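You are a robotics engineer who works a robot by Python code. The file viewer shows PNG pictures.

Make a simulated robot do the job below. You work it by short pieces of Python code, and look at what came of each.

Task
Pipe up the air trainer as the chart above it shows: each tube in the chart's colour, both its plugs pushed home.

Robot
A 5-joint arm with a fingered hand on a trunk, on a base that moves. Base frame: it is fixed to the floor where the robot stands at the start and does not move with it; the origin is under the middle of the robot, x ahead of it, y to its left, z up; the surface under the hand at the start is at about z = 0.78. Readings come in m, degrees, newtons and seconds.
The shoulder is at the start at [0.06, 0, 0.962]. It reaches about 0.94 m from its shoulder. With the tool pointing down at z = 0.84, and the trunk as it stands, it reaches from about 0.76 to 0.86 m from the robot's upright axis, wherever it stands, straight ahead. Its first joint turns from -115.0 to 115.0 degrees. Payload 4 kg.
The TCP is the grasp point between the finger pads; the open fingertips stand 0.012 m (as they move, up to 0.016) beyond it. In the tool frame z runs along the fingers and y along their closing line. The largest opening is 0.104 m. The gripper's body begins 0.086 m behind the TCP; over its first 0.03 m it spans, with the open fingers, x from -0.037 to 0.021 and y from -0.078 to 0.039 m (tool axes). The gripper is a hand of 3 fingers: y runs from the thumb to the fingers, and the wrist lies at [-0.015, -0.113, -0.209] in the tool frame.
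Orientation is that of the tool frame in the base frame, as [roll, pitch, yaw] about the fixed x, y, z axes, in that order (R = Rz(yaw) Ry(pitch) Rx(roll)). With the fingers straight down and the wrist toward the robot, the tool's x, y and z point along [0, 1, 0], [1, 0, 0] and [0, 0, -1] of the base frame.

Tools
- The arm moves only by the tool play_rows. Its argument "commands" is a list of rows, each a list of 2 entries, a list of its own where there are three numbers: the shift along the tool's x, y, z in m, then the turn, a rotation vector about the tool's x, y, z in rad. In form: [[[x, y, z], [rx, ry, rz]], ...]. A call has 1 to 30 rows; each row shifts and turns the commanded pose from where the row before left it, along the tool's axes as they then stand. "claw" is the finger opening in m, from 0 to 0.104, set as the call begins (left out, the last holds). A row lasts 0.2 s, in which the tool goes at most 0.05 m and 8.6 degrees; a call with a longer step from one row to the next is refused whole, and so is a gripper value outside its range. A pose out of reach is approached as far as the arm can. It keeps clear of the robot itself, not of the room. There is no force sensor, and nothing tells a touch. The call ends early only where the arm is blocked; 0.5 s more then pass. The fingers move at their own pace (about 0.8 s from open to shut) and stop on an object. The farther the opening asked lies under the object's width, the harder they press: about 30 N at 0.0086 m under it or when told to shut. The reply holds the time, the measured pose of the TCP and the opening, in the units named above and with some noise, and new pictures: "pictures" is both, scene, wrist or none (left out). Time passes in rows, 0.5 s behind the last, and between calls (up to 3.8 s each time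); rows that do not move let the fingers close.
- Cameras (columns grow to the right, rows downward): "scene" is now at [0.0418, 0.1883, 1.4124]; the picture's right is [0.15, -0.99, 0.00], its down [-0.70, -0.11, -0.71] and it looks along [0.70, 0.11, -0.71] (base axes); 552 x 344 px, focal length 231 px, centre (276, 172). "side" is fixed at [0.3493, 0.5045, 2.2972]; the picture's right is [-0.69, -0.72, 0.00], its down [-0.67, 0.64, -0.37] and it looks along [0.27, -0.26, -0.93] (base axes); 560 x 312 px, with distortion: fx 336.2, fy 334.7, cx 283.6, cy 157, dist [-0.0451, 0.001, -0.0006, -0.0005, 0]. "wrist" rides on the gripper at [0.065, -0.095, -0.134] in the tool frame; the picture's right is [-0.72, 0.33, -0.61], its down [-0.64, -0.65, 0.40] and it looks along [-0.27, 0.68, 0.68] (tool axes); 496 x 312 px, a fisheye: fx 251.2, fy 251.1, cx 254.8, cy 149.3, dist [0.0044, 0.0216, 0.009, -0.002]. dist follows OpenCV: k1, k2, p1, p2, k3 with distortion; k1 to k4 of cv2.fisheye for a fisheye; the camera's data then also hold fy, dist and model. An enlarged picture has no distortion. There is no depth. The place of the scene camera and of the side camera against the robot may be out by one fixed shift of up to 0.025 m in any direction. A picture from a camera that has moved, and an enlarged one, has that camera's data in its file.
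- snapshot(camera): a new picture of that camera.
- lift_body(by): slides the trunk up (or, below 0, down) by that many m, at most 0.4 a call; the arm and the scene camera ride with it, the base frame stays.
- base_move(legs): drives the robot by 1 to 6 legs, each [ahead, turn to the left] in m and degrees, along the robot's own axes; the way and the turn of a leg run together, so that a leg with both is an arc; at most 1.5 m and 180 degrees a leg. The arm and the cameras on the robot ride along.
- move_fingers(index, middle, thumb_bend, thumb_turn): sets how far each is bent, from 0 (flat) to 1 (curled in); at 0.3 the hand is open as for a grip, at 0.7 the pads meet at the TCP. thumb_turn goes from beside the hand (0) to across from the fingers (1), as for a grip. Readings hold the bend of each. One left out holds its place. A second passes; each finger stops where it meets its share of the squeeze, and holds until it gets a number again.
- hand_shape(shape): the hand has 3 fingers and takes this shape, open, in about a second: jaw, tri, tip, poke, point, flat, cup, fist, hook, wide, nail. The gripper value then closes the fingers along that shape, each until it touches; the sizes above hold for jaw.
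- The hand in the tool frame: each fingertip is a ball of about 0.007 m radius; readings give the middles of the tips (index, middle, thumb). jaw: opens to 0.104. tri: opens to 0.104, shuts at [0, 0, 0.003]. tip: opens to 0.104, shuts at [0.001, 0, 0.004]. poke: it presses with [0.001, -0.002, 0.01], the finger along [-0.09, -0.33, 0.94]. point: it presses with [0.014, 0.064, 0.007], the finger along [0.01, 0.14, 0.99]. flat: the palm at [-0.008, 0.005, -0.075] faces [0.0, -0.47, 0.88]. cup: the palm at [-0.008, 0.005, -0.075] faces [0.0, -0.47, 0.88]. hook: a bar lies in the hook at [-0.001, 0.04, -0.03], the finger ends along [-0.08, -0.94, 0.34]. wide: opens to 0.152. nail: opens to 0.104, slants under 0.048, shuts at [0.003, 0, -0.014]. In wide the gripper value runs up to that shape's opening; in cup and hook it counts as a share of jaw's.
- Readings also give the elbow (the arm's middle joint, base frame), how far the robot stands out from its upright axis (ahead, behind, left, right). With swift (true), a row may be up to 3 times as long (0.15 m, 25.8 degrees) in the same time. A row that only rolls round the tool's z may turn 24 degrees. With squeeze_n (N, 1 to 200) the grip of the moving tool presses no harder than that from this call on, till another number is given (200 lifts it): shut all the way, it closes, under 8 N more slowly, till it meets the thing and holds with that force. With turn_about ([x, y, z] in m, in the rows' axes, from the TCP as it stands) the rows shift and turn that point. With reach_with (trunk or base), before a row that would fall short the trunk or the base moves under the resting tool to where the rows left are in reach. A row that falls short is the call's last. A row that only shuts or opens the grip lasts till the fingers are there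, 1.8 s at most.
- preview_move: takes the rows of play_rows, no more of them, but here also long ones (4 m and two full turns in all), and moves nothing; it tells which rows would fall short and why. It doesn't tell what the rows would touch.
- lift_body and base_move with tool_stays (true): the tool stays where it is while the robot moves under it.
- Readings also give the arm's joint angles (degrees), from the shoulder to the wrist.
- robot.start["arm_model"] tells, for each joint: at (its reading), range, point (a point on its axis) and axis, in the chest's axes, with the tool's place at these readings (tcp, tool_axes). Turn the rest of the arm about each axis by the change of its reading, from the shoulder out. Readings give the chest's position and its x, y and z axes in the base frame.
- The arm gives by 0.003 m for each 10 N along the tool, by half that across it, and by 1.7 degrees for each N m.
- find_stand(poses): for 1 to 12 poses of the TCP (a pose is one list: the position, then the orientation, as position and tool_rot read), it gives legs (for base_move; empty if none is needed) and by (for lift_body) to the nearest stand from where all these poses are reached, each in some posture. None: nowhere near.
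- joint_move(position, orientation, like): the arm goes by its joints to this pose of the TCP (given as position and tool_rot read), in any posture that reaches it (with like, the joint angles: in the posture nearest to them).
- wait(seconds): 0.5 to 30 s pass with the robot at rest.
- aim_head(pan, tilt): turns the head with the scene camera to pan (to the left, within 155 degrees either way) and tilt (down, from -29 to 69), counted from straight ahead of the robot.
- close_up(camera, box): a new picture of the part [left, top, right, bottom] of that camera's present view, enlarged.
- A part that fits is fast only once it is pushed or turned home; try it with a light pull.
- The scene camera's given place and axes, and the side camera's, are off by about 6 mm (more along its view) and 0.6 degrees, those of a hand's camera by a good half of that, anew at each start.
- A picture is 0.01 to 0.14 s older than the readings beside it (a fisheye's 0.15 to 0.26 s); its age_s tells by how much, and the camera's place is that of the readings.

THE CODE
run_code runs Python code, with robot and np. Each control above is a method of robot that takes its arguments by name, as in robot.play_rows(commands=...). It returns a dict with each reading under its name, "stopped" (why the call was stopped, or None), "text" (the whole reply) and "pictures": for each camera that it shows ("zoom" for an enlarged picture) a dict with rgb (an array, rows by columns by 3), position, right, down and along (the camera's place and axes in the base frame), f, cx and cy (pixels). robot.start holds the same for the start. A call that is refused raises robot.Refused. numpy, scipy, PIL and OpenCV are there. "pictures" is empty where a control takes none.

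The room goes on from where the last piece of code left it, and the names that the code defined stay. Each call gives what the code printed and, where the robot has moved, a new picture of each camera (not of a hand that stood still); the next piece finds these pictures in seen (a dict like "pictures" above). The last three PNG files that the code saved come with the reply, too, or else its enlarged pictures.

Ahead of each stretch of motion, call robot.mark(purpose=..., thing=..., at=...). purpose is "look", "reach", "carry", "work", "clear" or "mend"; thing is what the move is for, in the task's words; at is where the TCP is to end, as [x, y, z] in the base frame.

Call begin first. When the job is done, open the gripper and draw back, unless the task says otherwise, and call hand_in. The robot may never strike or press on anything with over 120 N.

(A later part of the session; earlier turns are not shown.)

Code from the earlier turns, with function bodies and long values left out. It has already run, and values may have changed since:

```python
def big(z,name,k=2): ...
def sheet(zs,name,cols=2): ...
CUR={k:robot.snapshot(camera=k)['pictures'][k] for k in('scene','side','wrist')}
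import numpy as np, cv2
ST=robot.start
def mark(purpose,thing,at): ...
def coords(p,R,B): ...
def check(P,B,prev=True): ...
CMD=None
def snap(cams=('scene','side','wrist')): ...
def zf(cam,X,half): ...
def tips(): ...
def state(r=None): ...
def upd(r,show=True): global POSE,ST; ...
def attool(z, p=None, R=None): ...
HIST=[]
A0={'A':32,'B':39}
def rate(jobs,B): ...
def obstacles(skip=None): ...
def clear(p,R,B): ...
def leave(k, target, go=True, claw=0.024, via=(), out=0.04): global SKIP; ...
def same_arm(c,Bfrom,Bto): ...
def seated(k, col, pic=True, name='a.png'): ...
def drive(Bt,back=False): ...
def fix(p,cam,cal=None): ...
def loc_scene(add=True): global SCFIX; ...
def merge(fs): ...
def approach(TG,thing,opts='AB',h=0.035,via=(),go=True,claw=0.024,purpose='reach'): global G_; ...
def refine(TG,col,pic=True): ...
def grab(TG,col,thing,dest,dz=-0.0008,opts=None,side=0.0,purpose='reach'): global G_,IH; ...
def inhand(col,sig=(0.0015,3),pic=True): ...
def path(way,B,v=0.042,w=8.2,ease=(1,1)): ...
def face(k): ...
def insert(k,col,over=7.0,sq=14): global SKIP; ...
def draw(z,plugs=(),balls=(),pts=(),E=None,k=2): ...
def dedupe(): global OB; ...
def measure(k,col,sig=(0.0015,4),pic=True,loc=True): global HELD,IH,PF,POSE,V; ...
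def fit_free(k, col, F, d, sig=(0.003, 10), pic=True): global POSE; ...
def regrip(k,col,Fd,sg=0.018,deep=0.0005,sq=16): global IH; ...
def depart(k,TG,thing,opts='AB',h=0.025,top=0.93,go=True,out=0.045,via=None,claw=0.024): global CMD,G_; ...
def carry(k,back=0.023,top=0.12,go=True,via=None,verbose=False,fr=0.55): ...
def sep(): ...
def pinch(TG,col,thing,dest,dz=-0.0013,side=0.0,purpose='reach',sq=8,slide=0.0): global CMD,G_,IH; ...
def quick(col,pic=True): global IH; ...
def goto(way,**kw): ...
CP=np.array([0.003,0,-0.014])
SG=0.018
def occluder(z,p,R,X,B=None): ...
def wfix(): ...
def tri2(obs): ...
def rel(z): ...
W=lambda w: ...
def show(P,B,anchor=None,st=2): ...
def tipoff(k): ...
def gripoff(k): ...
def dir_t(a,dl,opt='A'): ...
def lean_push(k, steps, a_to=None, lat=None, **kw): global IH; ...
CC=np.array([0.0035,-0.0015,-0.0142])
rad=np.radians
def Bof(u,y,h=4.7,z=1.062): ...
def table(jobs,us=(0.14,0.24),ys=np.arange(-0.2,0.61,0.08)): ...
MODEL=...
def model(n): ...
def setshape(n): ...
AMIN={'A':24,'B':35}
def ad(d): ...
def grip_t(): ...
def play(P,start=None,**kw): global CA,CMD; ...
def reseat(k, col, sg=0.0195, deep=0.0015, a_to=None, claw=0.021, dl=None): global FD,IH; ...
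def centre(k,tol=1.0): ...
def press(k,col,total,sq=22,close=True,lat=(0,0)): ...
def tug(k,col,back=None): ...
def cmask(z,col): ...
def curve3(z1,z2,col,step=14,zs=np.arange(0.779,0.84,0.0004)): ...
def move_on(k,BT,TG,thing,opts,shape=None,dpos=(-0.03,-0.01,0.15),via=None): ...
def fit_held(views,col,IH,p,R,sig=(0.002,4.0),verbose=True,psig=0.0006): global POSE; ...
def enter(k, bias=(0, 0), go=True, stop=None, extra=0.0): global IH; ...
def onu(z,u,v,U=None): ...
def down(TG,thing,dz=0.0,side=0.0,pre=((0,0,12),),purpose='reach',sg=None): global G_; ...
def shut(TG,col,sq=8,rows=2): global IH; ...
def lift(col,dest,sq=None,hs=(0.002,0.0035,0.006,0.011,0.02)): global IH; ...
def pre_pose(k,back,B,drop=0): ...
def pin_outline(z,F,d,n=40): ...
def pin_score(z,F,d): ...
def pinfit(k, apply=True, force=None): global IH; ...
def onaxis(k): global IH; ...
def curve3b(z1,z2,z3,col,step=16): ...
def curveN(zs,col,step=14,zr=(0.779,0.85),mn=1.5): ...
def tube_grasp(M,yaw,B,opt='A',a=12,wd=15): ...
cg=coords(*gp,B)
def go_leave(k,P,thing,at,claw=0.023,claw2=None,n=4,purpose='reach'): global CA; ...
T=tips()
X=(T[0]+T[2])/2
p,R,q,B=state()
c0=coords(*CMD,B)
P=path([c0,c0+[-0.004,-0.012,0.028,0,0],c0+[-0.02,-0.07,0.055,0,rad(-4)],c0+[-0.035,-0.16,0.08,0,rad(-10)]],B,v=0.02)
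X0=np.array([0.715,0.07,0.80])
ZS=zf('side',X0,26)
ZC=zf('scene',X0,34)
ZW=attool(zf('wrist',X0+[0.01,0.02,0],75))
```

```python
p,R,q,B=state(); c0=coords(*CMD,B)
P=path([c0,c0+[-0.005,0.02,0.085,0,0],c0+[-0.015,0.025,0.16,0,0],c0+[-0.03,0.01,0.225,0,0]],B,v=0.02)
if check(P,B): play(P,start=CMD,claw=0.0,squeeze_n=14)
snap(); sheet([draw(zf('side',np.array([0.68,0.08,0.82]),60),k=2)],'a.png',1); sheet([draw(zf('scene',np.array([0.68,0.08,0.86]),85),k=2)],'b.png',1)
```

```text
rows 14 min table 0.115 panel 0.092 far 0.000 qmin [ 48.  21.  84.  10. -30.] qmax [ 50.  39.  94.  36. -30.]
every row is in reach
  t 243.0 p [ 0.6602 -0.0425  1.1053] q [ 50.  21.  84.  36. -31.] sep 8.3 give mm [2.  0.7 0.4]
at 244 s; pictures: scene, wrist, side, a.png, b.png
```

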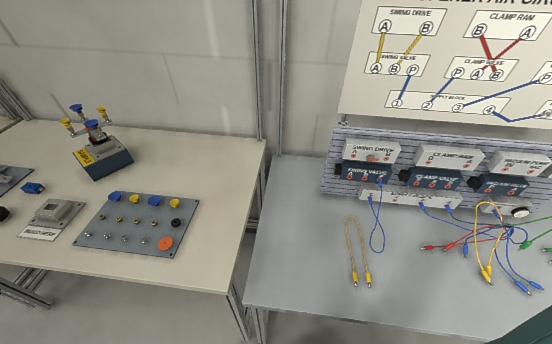

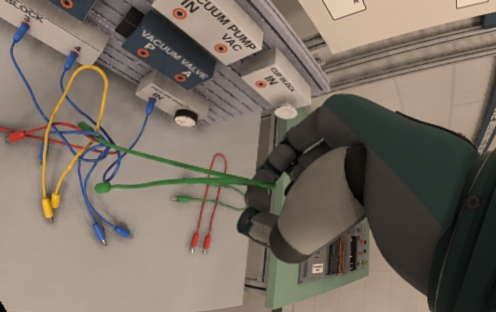

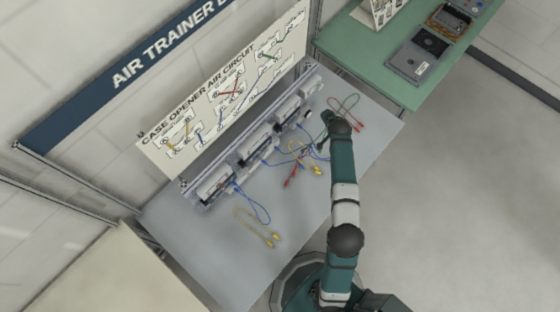

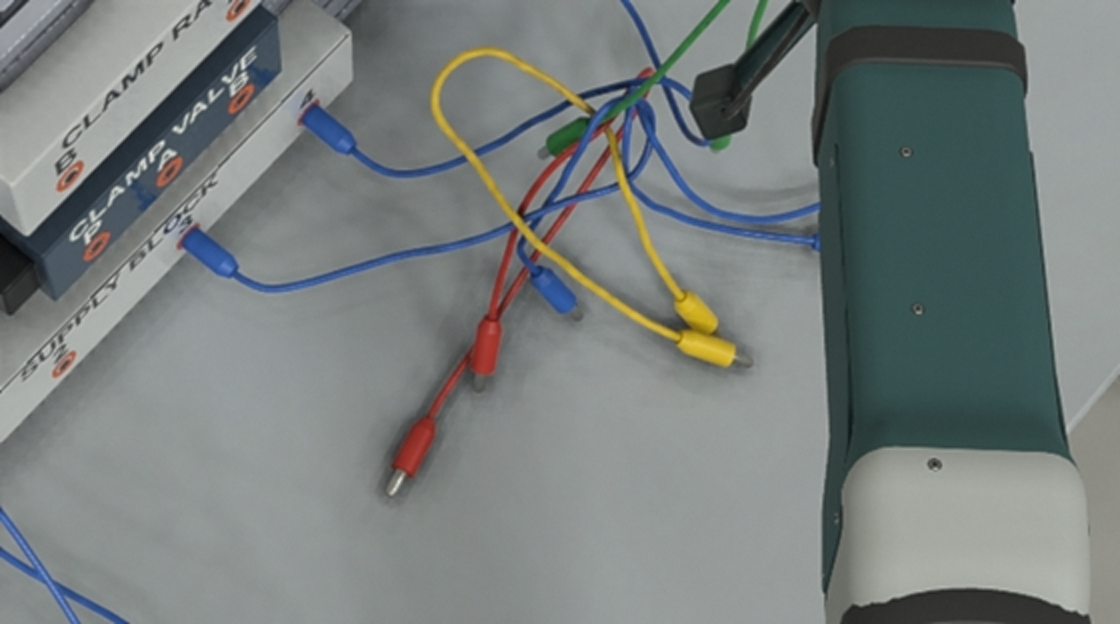

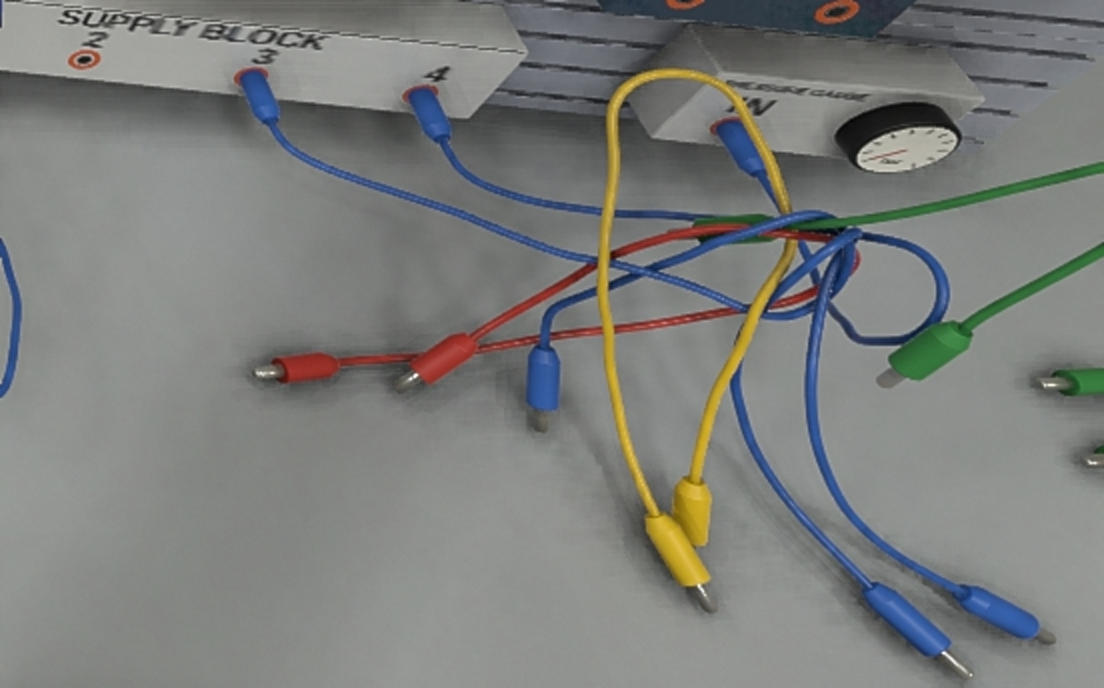

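```python
z1=zf('side',np.array([0.68,0.08,0.82]),60); z2=zf('scene',np.array([0.68,0.08,0.86]),85)
X0,e=tri2([(z1,620/2,105/2),(z2,810/2,222/2)]); print(X0,e)
ZS=zf('side',X0,18); ZC=zf('scene',X0,24); ZW=attool(zf('wrist',X0,30))
sheet([draw(ZS,k=2)],'a.png',1); sheet([draw(ZC,k=2)],'b.png',1); sheet([draw(ZW,k=2)],'c.png',1)
```

```text
[0.7113 0.0216 0.9314] [array([-3.7, -0.1]), array([4.6, 2.8])]
at 244 s; pictures: a.png, b.png, c.png
```

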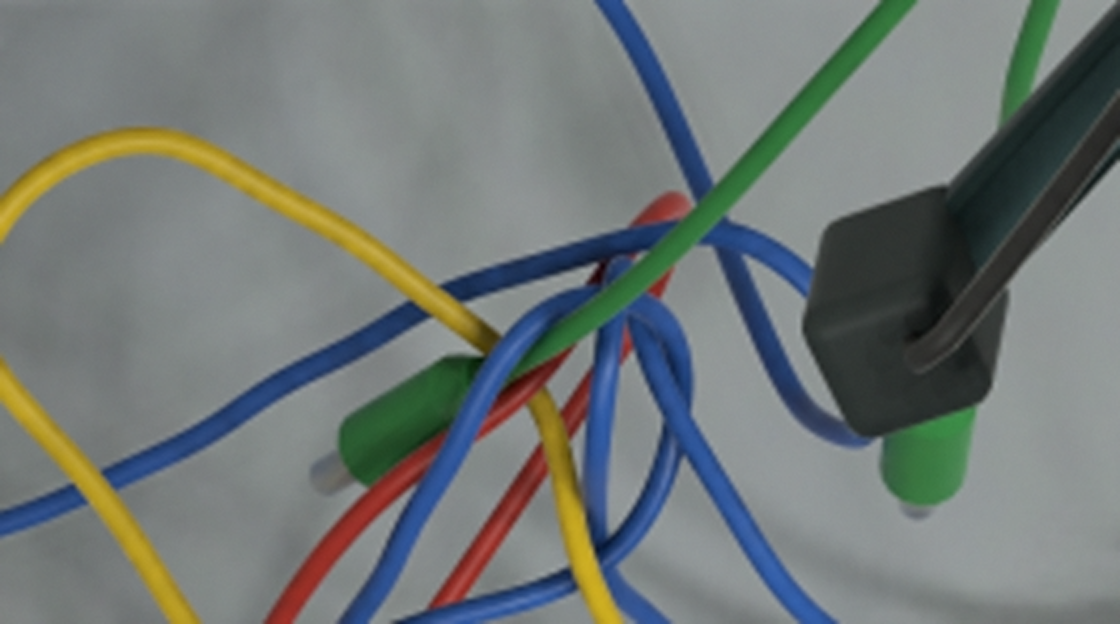

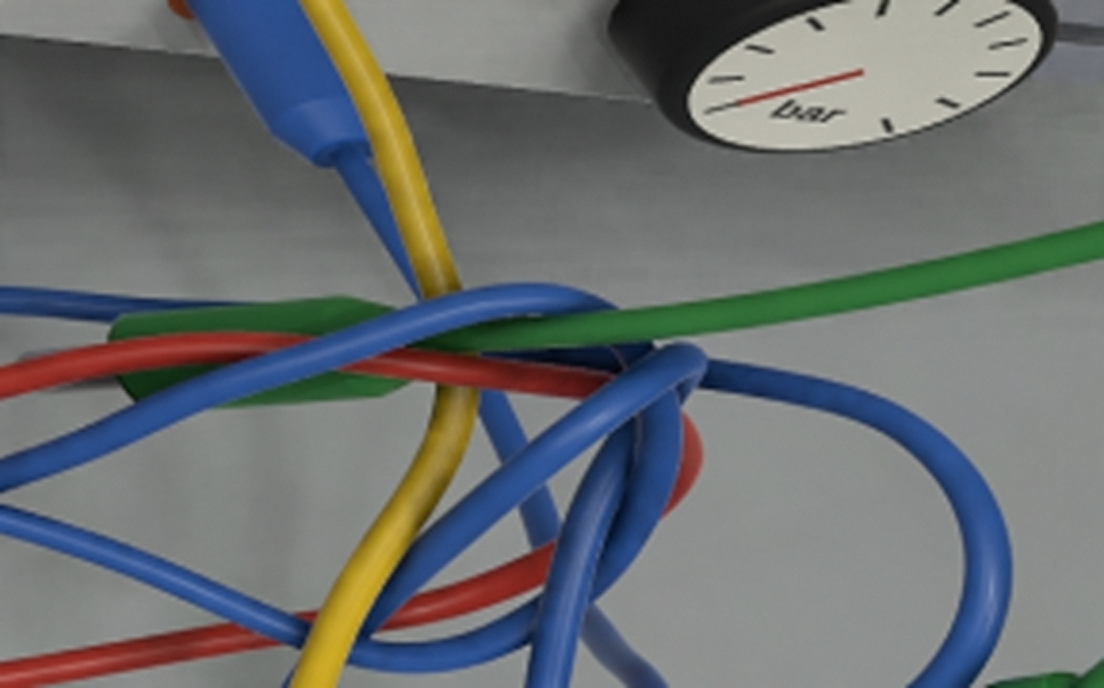

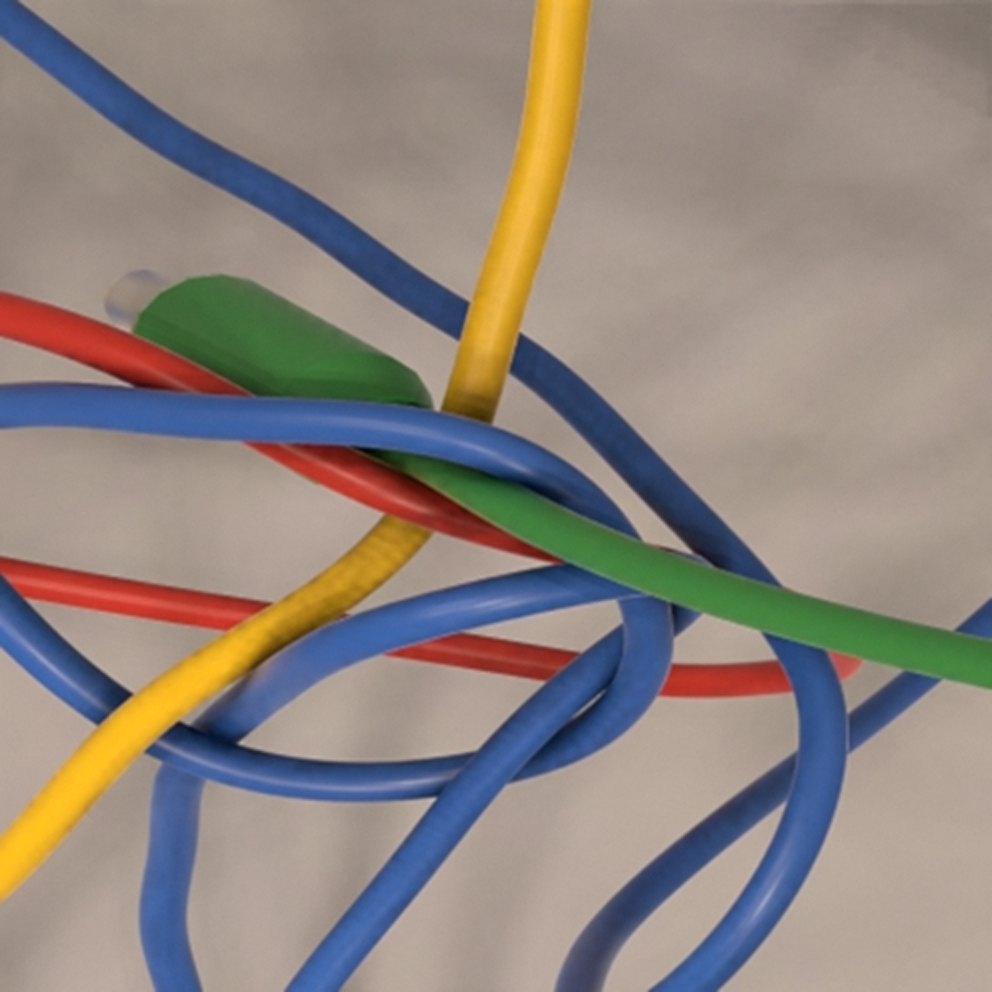

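```python
p,R,q,B=state(); c0=coords(*CMD,B)
P=path([c0,c0+[-0.08,0.045,0.0,0,0],c0+[-0.17,0.055,0.005,0,0]],B,v=0.022)
if check(P,B): play(P,start=CMD)
def look(X=(0.64,0.08,0.82),h1=62,h2=85):
    snap(); X=np.array(X); sheet([draw(zf('side',X,h1),k=2)],'a.png',1); sheet([draw(zf('scene',X,h2),k=2)],'b.png',1); big(CUR['wrist'],'c.png')
look()
```

```text
rows 10 min table 0.331 panel 0.136 far 0.000 qmin [ 50.  -4.  87.  31. -30.] qmax [ 60.  19. 114.  36. -30.]
every row is in reach
  t 247.1 p [0.4891 0.0137 1.1097] q [ 60.  -4. 114.  31. -30.] sep 8.3 give mm [ 1.   1.9 -0.2]
at 248 s; pictures: scene, wrist, side, a.png, b.png, c.png
```

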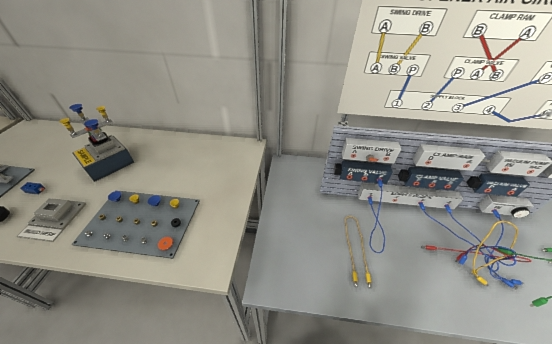

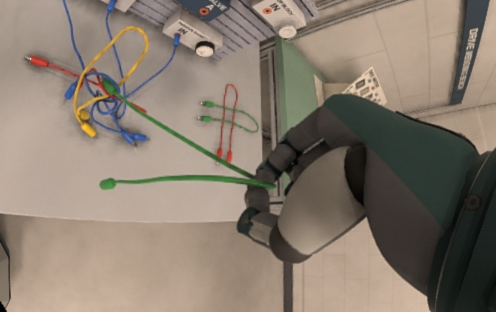

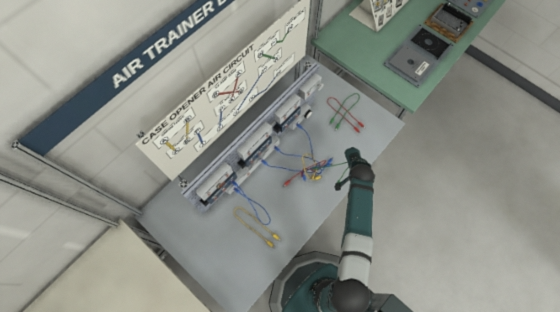

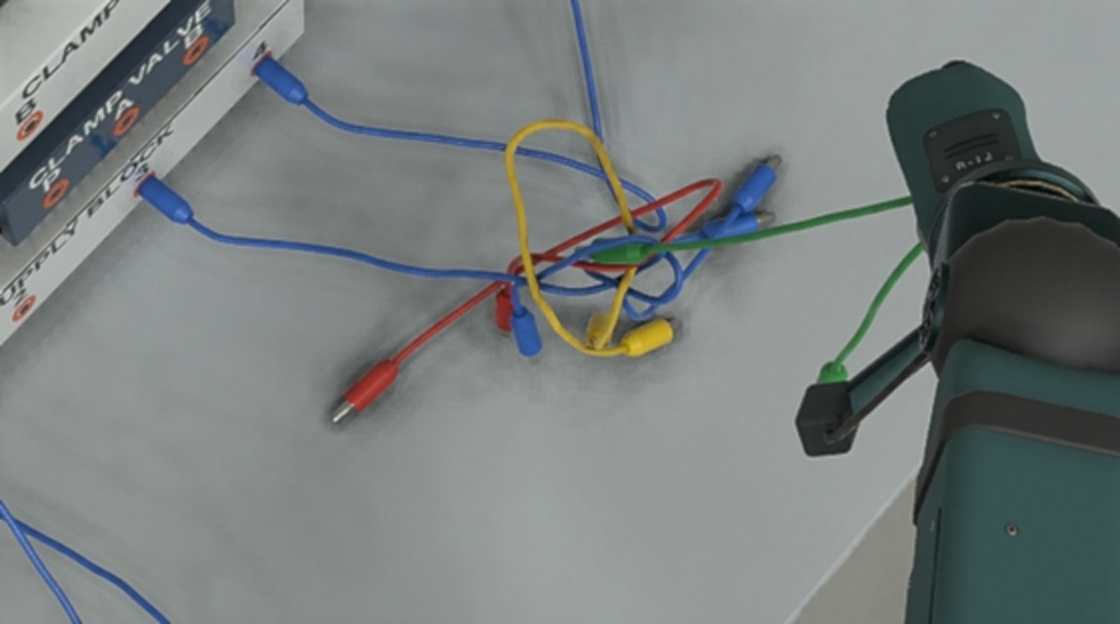

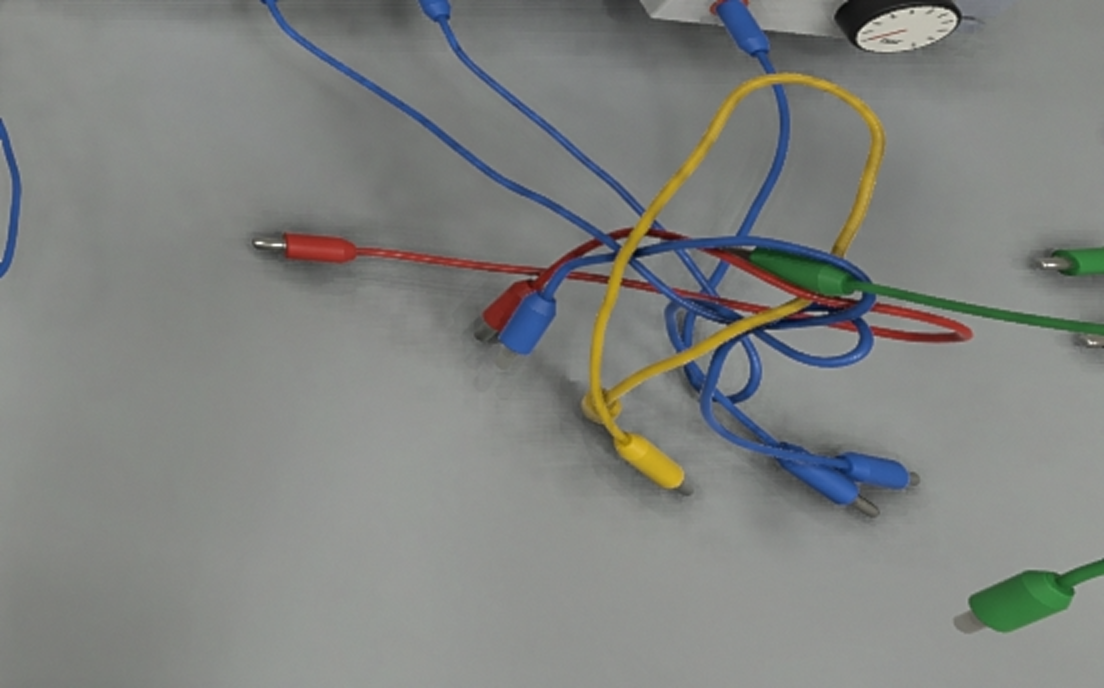

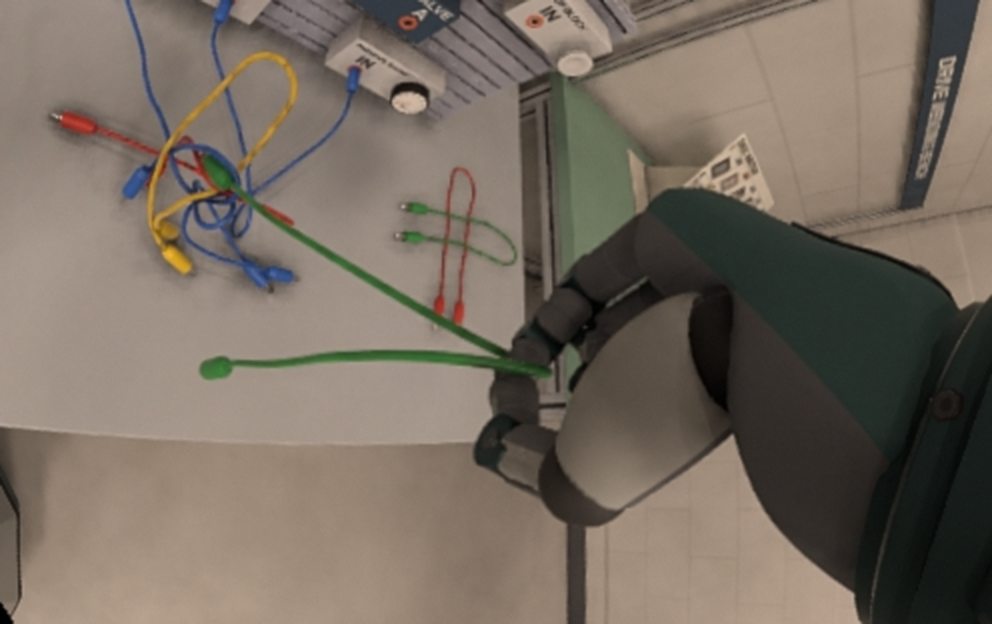

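```python
p,R,q,B=state(); c0=coords(*CMD,B)
P=path([c0,np.r_[0.44,-0.03,1.05,c0[3:]],np.r_[0.385,-0.075,1.005,c0[3:]]],B,v=0.018)
if check(P,B): play(P,start=CMD)
look((0.62,0.06,0.80),55,70)
```

```text
rows 12 min table 0.257 panel 0.300 far 0.000 qmin [ 61.  -4. 115.  15. -30.] qmax [ 75.   8. 119.  30. -30.]
every row is in reach
  t 253.2 p [ 0.3865 -0.0732  1.0071] q [ 75.   8. 118.  15. -30.] sep 8.3 give mm [1.7 1.6 2.1]
at 254 s; pictures: scene, wrist, side, a.png, b.png, c.png
```

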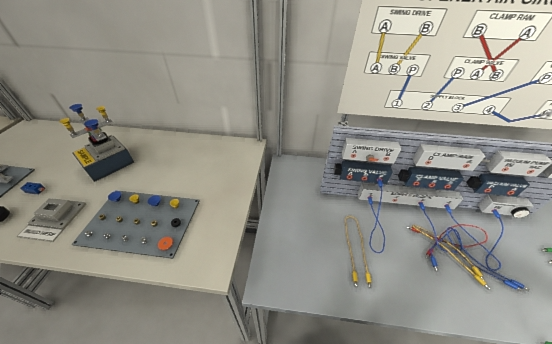

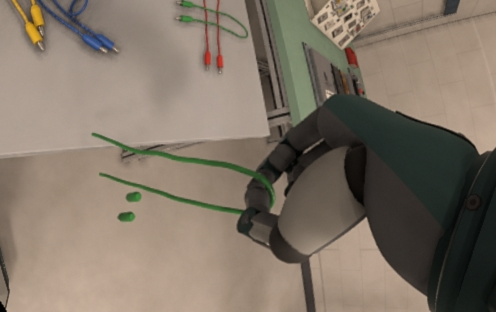

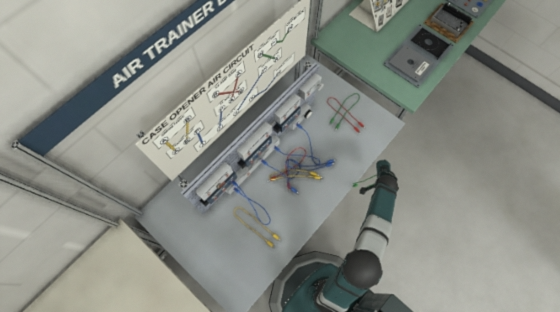

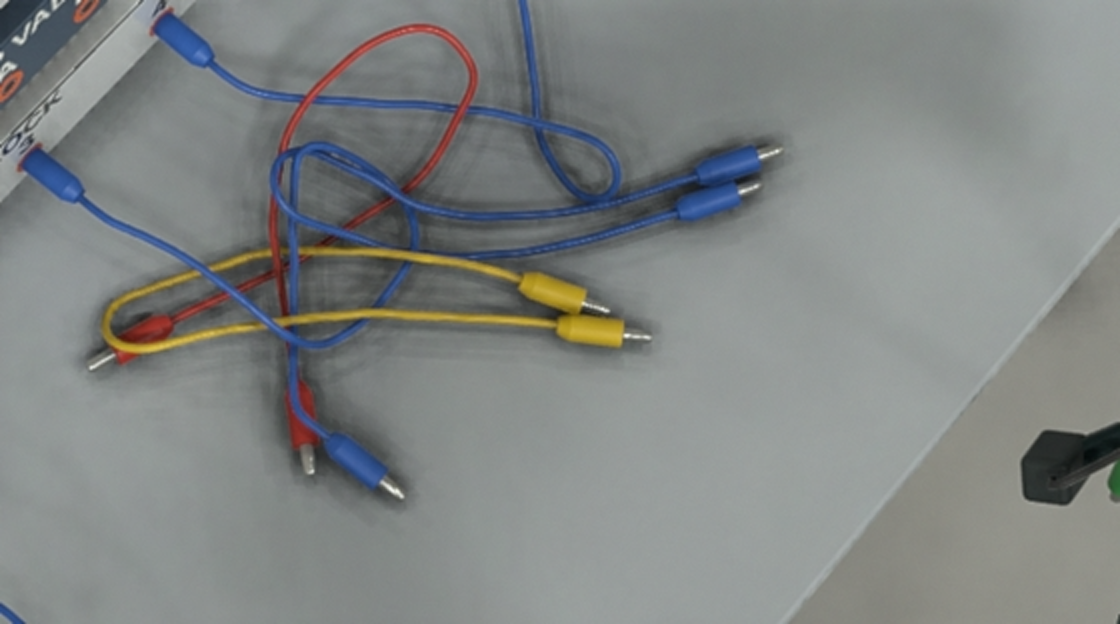

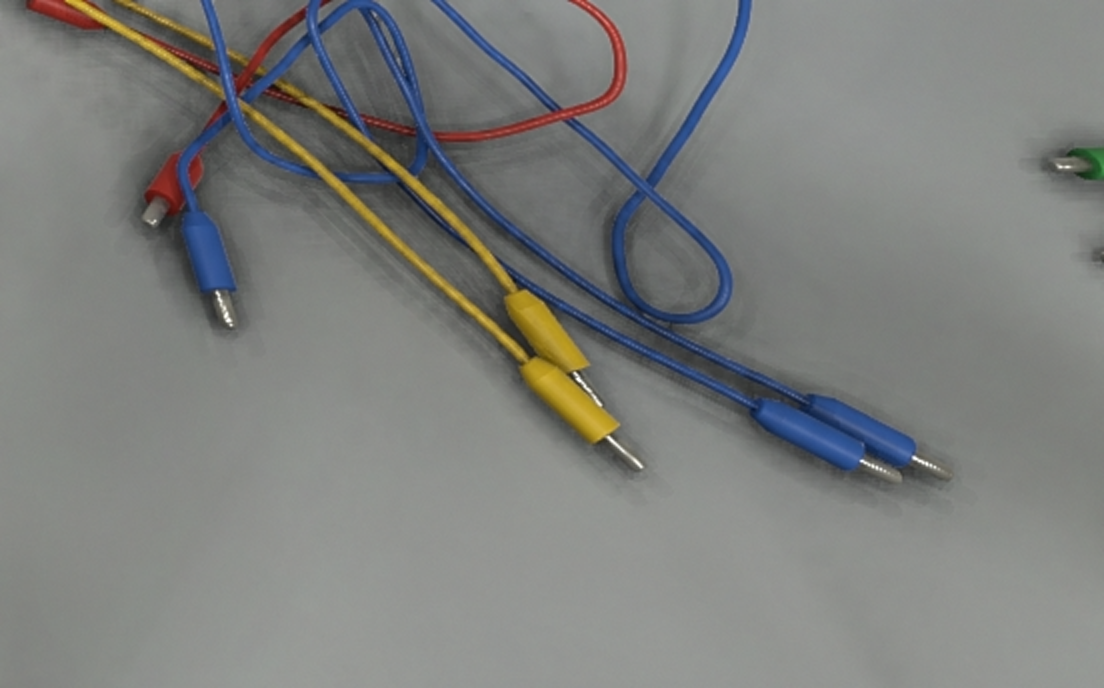

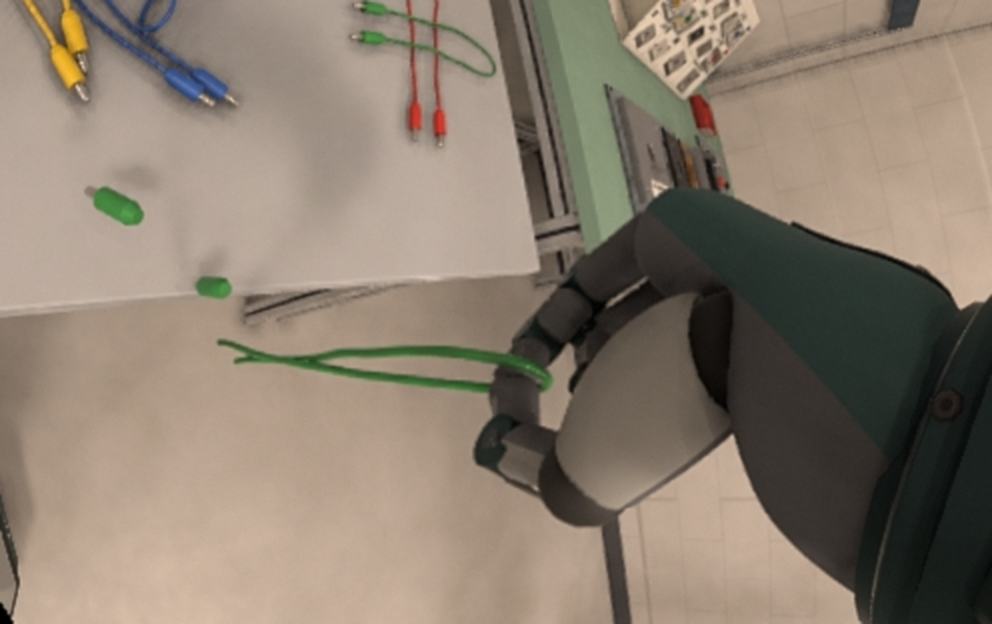

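```python
p,R,q,B=state(); c0=coords(*CMD,B); print(np.degrees(c0[3:]))
way=[c0]+[W(w) for w in([0.42,-0.08,1.055,140,-42],[0.525,-0.10,1.05,137,-58],[0.535,-0.135,1.015,134,-68],[0.545,-0.235,0.95,128,-78],[0.55,-0.32,0.865,124,-80],[0.552,-0.35,0.822,122,-80])]
P=path(way,B,v=0.024); ok=check(P,B)
for p_,R_ in P[::4]+[P[-1]]: c=clear(p_,R_,B); print(p_.round(3),(p_+R_@CC).round(3),np.degrees(c[2]).round(0),np.round(c[:2],3))
if ok: play(P,start=CMD)
look((0.56,-0.2,0.79),55,70)
```

```text
[141.2153 -30.4799]
rows 24 min table 0.033 panel 0.217 far 0.000 qmin [ 61.   6.  57.  -5. -80.] qmax [ 75.  70. 117.  21. -32.]
every row is in reach
[ 0.389 -0.075  1.015] [ 0.394 -0.069  1.028] [ 75.   8. 117.  16. -32.] [1.    0.386]
[ 0.456 -0.084  1.054] [ 0.46  -0.076  1.066] [ 67.   9. 110.  21. -47.] [0.277 0.316]
[ 0.531 -0.114  1.037] [ 0.533 -0.102  1.046] [ 61.  18. 103.  15. -63.] [0.255 0.237]
[ 0.541 -0.186  0.982] [ 0.543 -0.173  0.989] [ 64.  31.  96.   4. -75.] [0.195 0.217]
[ 0.547 -0.26   0.928] [ 0.549 -0.247  0.935] [ 66.  45.  83.  -2. -79.] [0.14  0.223]
[ 0.55  -0.323  0.861] [ 0.552 -0.309  0.867] [ 68.  61.  67.  -4. -80.] [0.072 0.25 ]
[ 0.552 -0.35   0.822] [ 0.554 -0.336  0.827] [ 68.  70.  57.  -5. -80.] [0.033 0.26 ]
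  t 263.5 p [ 0.5528 -0.3502  0.8236] q [ 68.  70.  57.  -5. -80.] sep 8.3 give mm [ 0.8 -0.3  1.6]
at 265 s; pictures: scene, wrist, side, a.png, b.png, c.png
```

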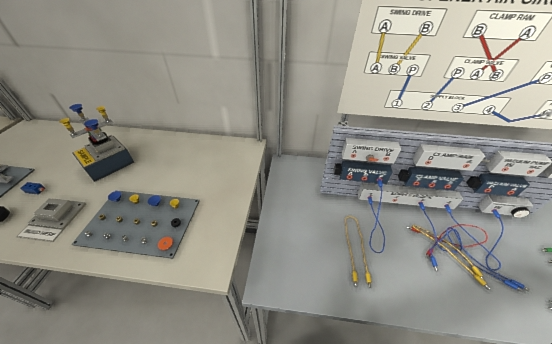

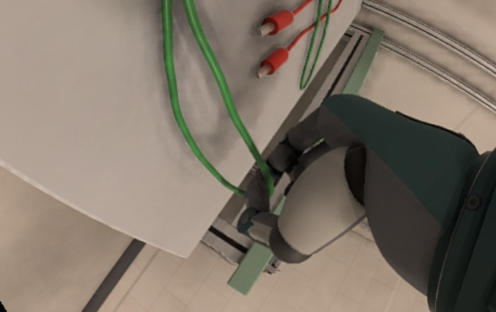

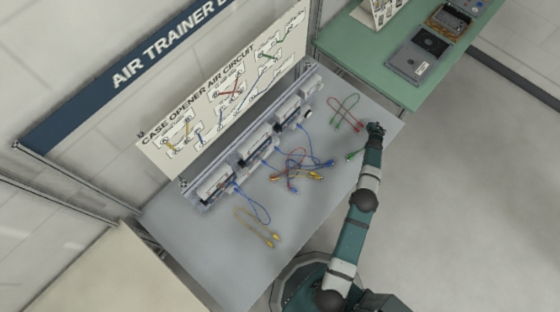

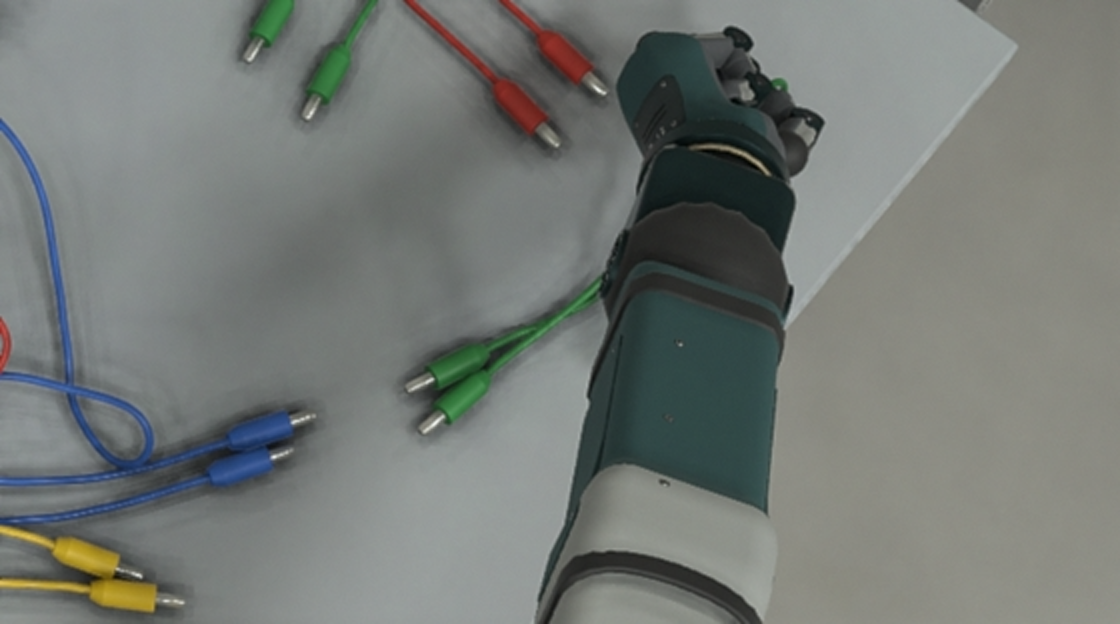

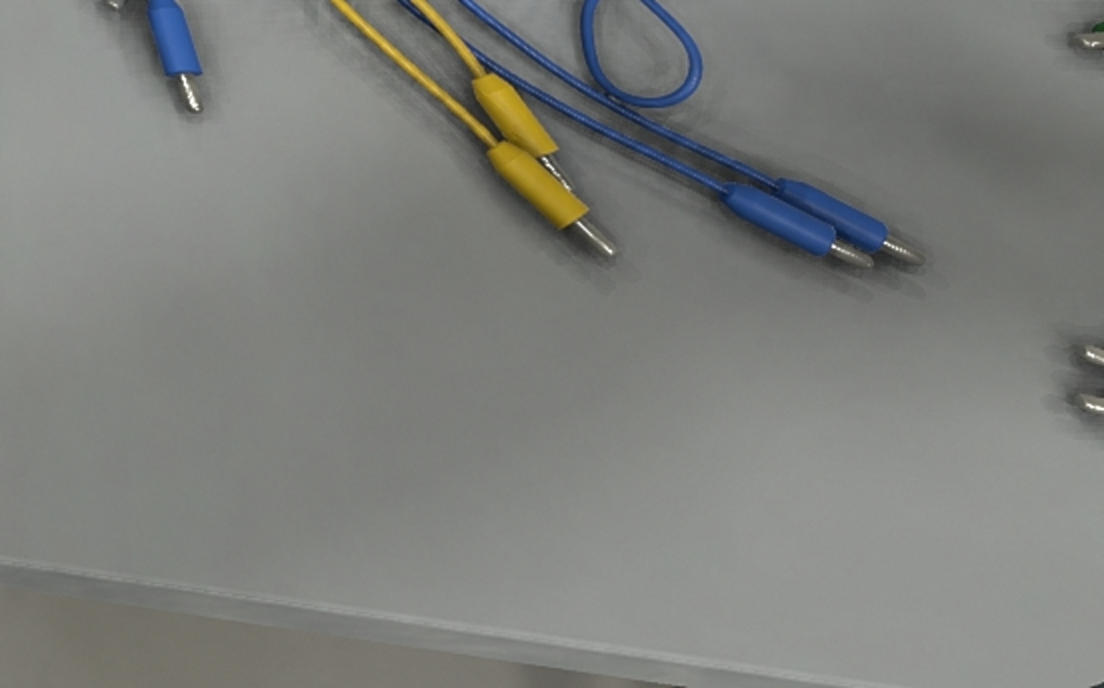

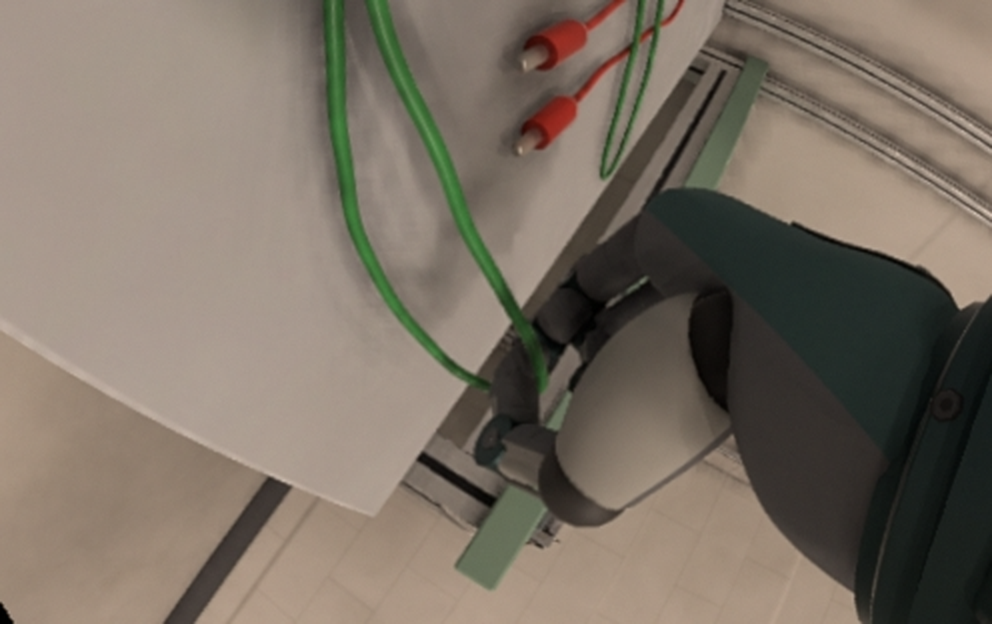

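```python
import inspect
print(MODEL.keys(), A0, AMIN, SG, CP, CC)
print(ST)
look()
```

```text
dict_keys(['nail', 'tip']) {'A': 34, 'B': 33} {'A': 24, 'B': 35} 0.018 [ 0.003  0.    -0.014] [ 0.003  -0.0015 -0.0146]
{'stopped': None, 'text': "clock: 263.5\nposition: [0.5518, -0.3504, 0.8238]\ntool_rot: [-158.3, 57.0, 97.1]\ngrip_width: 0.0\nshape: nail\nbend: [0.76, 1.0, 0.55, 1.0]\nfingertips: [[0.0045, 0.0032, -0.0125], [-0.0086, -0.0019, -0.0587], [0.0013, -0.0044, -0.0136]]\njoint angles: [68.2, 69.5, 0.0, 57.0, 0.0, -4.7, -80.3]\nelbow: [0.3702, 0.1141, 1.1436]\njoints allow a turn about the tool's z of: [0.0, -20.0]\ntrunk travel left (down, up): [-0.575, 0.415]\nrobot x, y, heading: [0.1703, 0.4079, 3.4]\nstands out: [0.406, 0.286, 0.326, 0.784]\nchest position: [0.1718, 0.41, 1.0627]\nchest axes: [[0.9983, 0.0588, 0.0], [-0.0588, 0.9983, 0.0], [0.0, 0.0, 1.0]]\nhead pan, tilt: [8.6, 45.1]", 'clock': 263.5, 'position': [0.5518, -0.3504, 0.8238], 'tool_rot': [-158.3, 57.0, 97.1], 'grip_width': 0.0, 'shape': 'nail', 'bend': [0.76, 1.0, 0.55, 1.0], 'fingertips': [[0.0045, 0.0032, -0.0125], [-0.0086, -0.0019, -0.0587], [0.0013, -0.0044, -0.0136]], 'joint angles': [68.2, 69.5, 0.0, 57.0, 0.0, -4.7, -80.3], 'elbow': [0.3702, 0.1141, 1.1436], "joints allow a turn about the tool's z of": [0.0, -20.0], 'trunk travel left (down, up)': [-0.575, 0.415], 'robot x, y, heading': [0.1703, 0.4079, 3.4], 'stands out': [0.406, 0.286, 0.326, 0.784], 'chest position': [0.1718, 0.41, 1.0627], 'chest axes': [[0.9983, 0.0588, 0.0], [-0.0588, 0.9983, 0.0], [0.0, 0.0, 1.0]], 'head pan, tilt': [8.6, 45.1], 'pictures': {}}
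at 267 s; pictures: a.png, b.png, c.png
```

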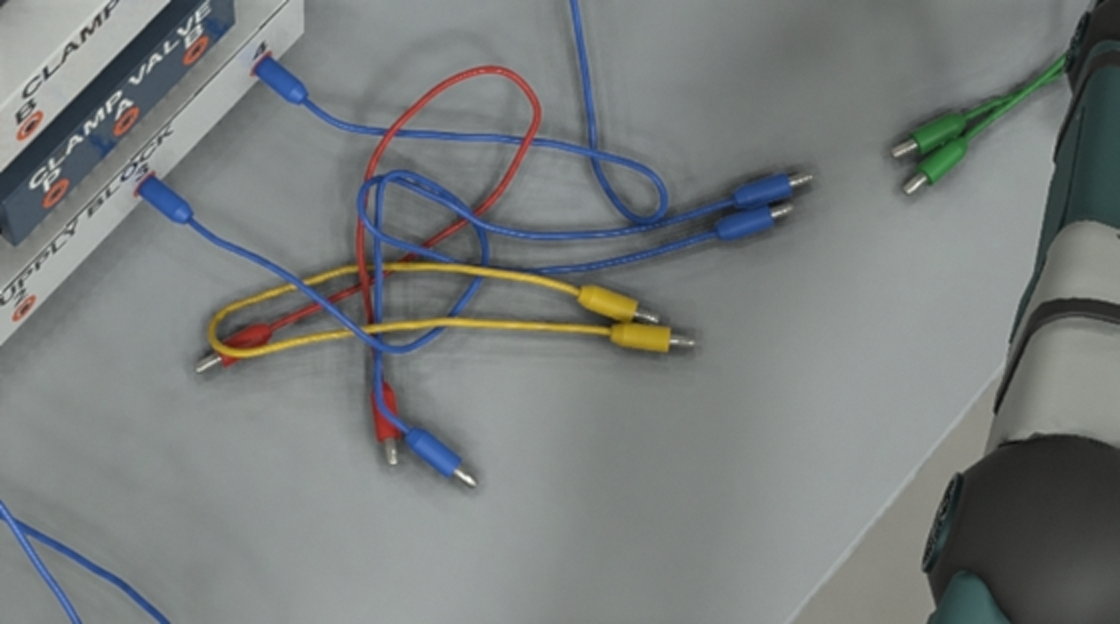

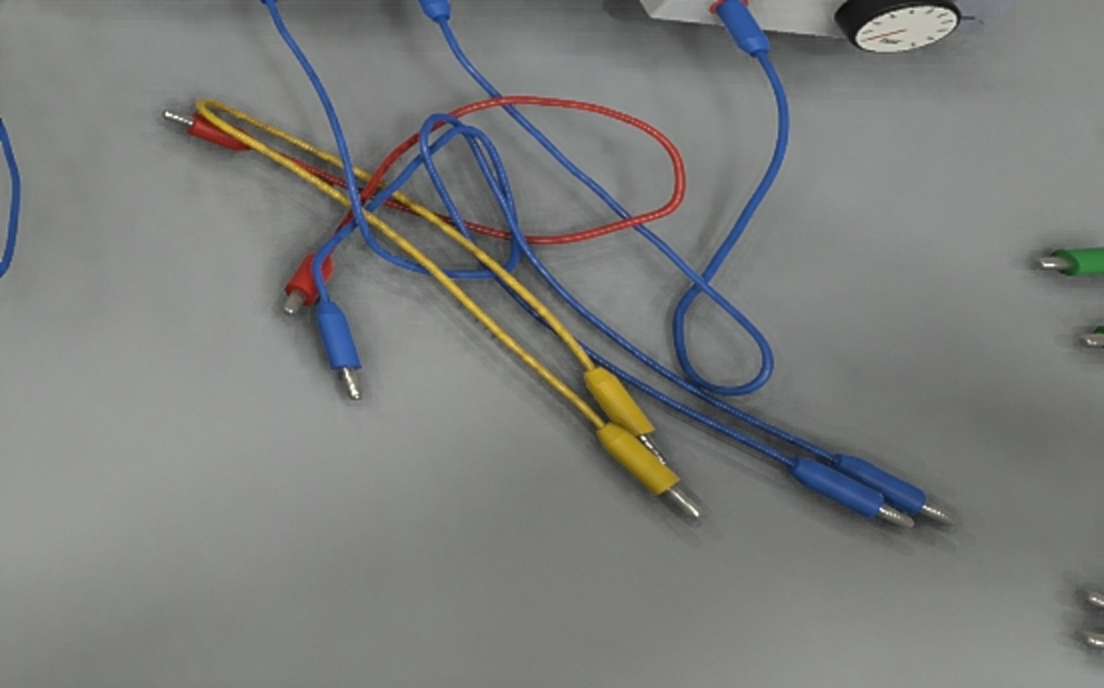

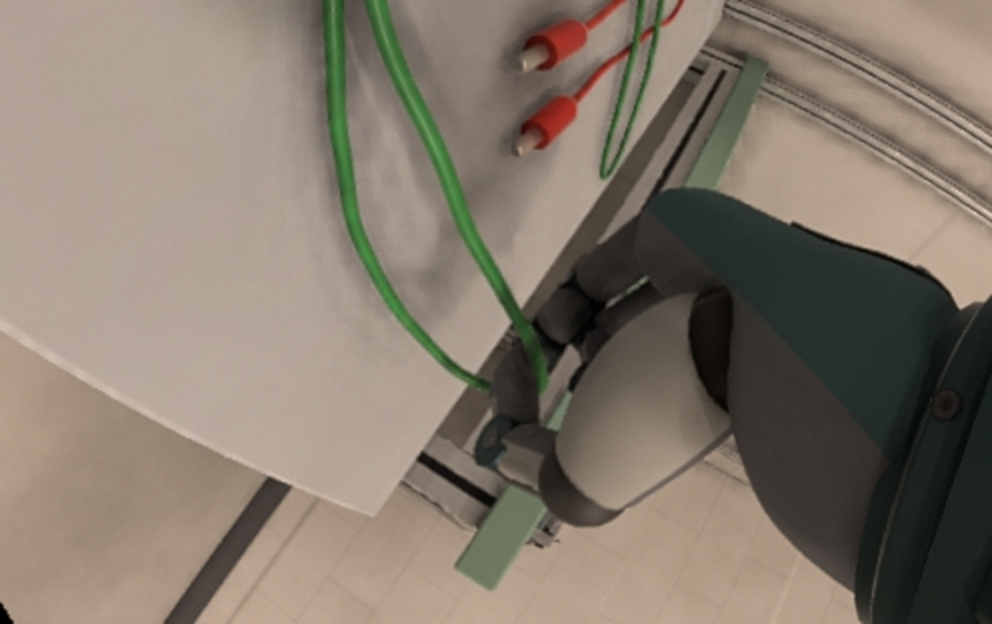

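```python
p,R,q,B=state(); print(p,R.round(2),np.degrees(q)); T=tips(); print(T)
X=p+R@CC
sheet([draw(zf('side',X,40),k=1,balls=[(T[0],.007),(T[2],.007)]),draw(zf('scene',X,40),k=1,balls=[(T[0],.007),(T[2],.007)]),draw(attool(zf('wrist',X,60)),k=1,balls=[(T[0],.007),(T[2],.007)])],'a.png',2)
big(CUR['side'],'b.png'); big(CUR['scene'],'c.png')
```

```text
[ 0.5528 -0.3502  0.8236] [[-0.07  0.96 -0.27]
 [ 0.54 -0.19 -0.82]
 [-0.84 -0.2  -0.51]] [ 68.2  69.5  57.   -4.7 -80.3]
[[ 0.559  -0.3382  0.8255]
 [ 0.5675 -0.3065  0.8609]
 [ 0.5522 -0.3375  0.8303]]
at 270 s; pictures: a.png, b.png, c.png
```

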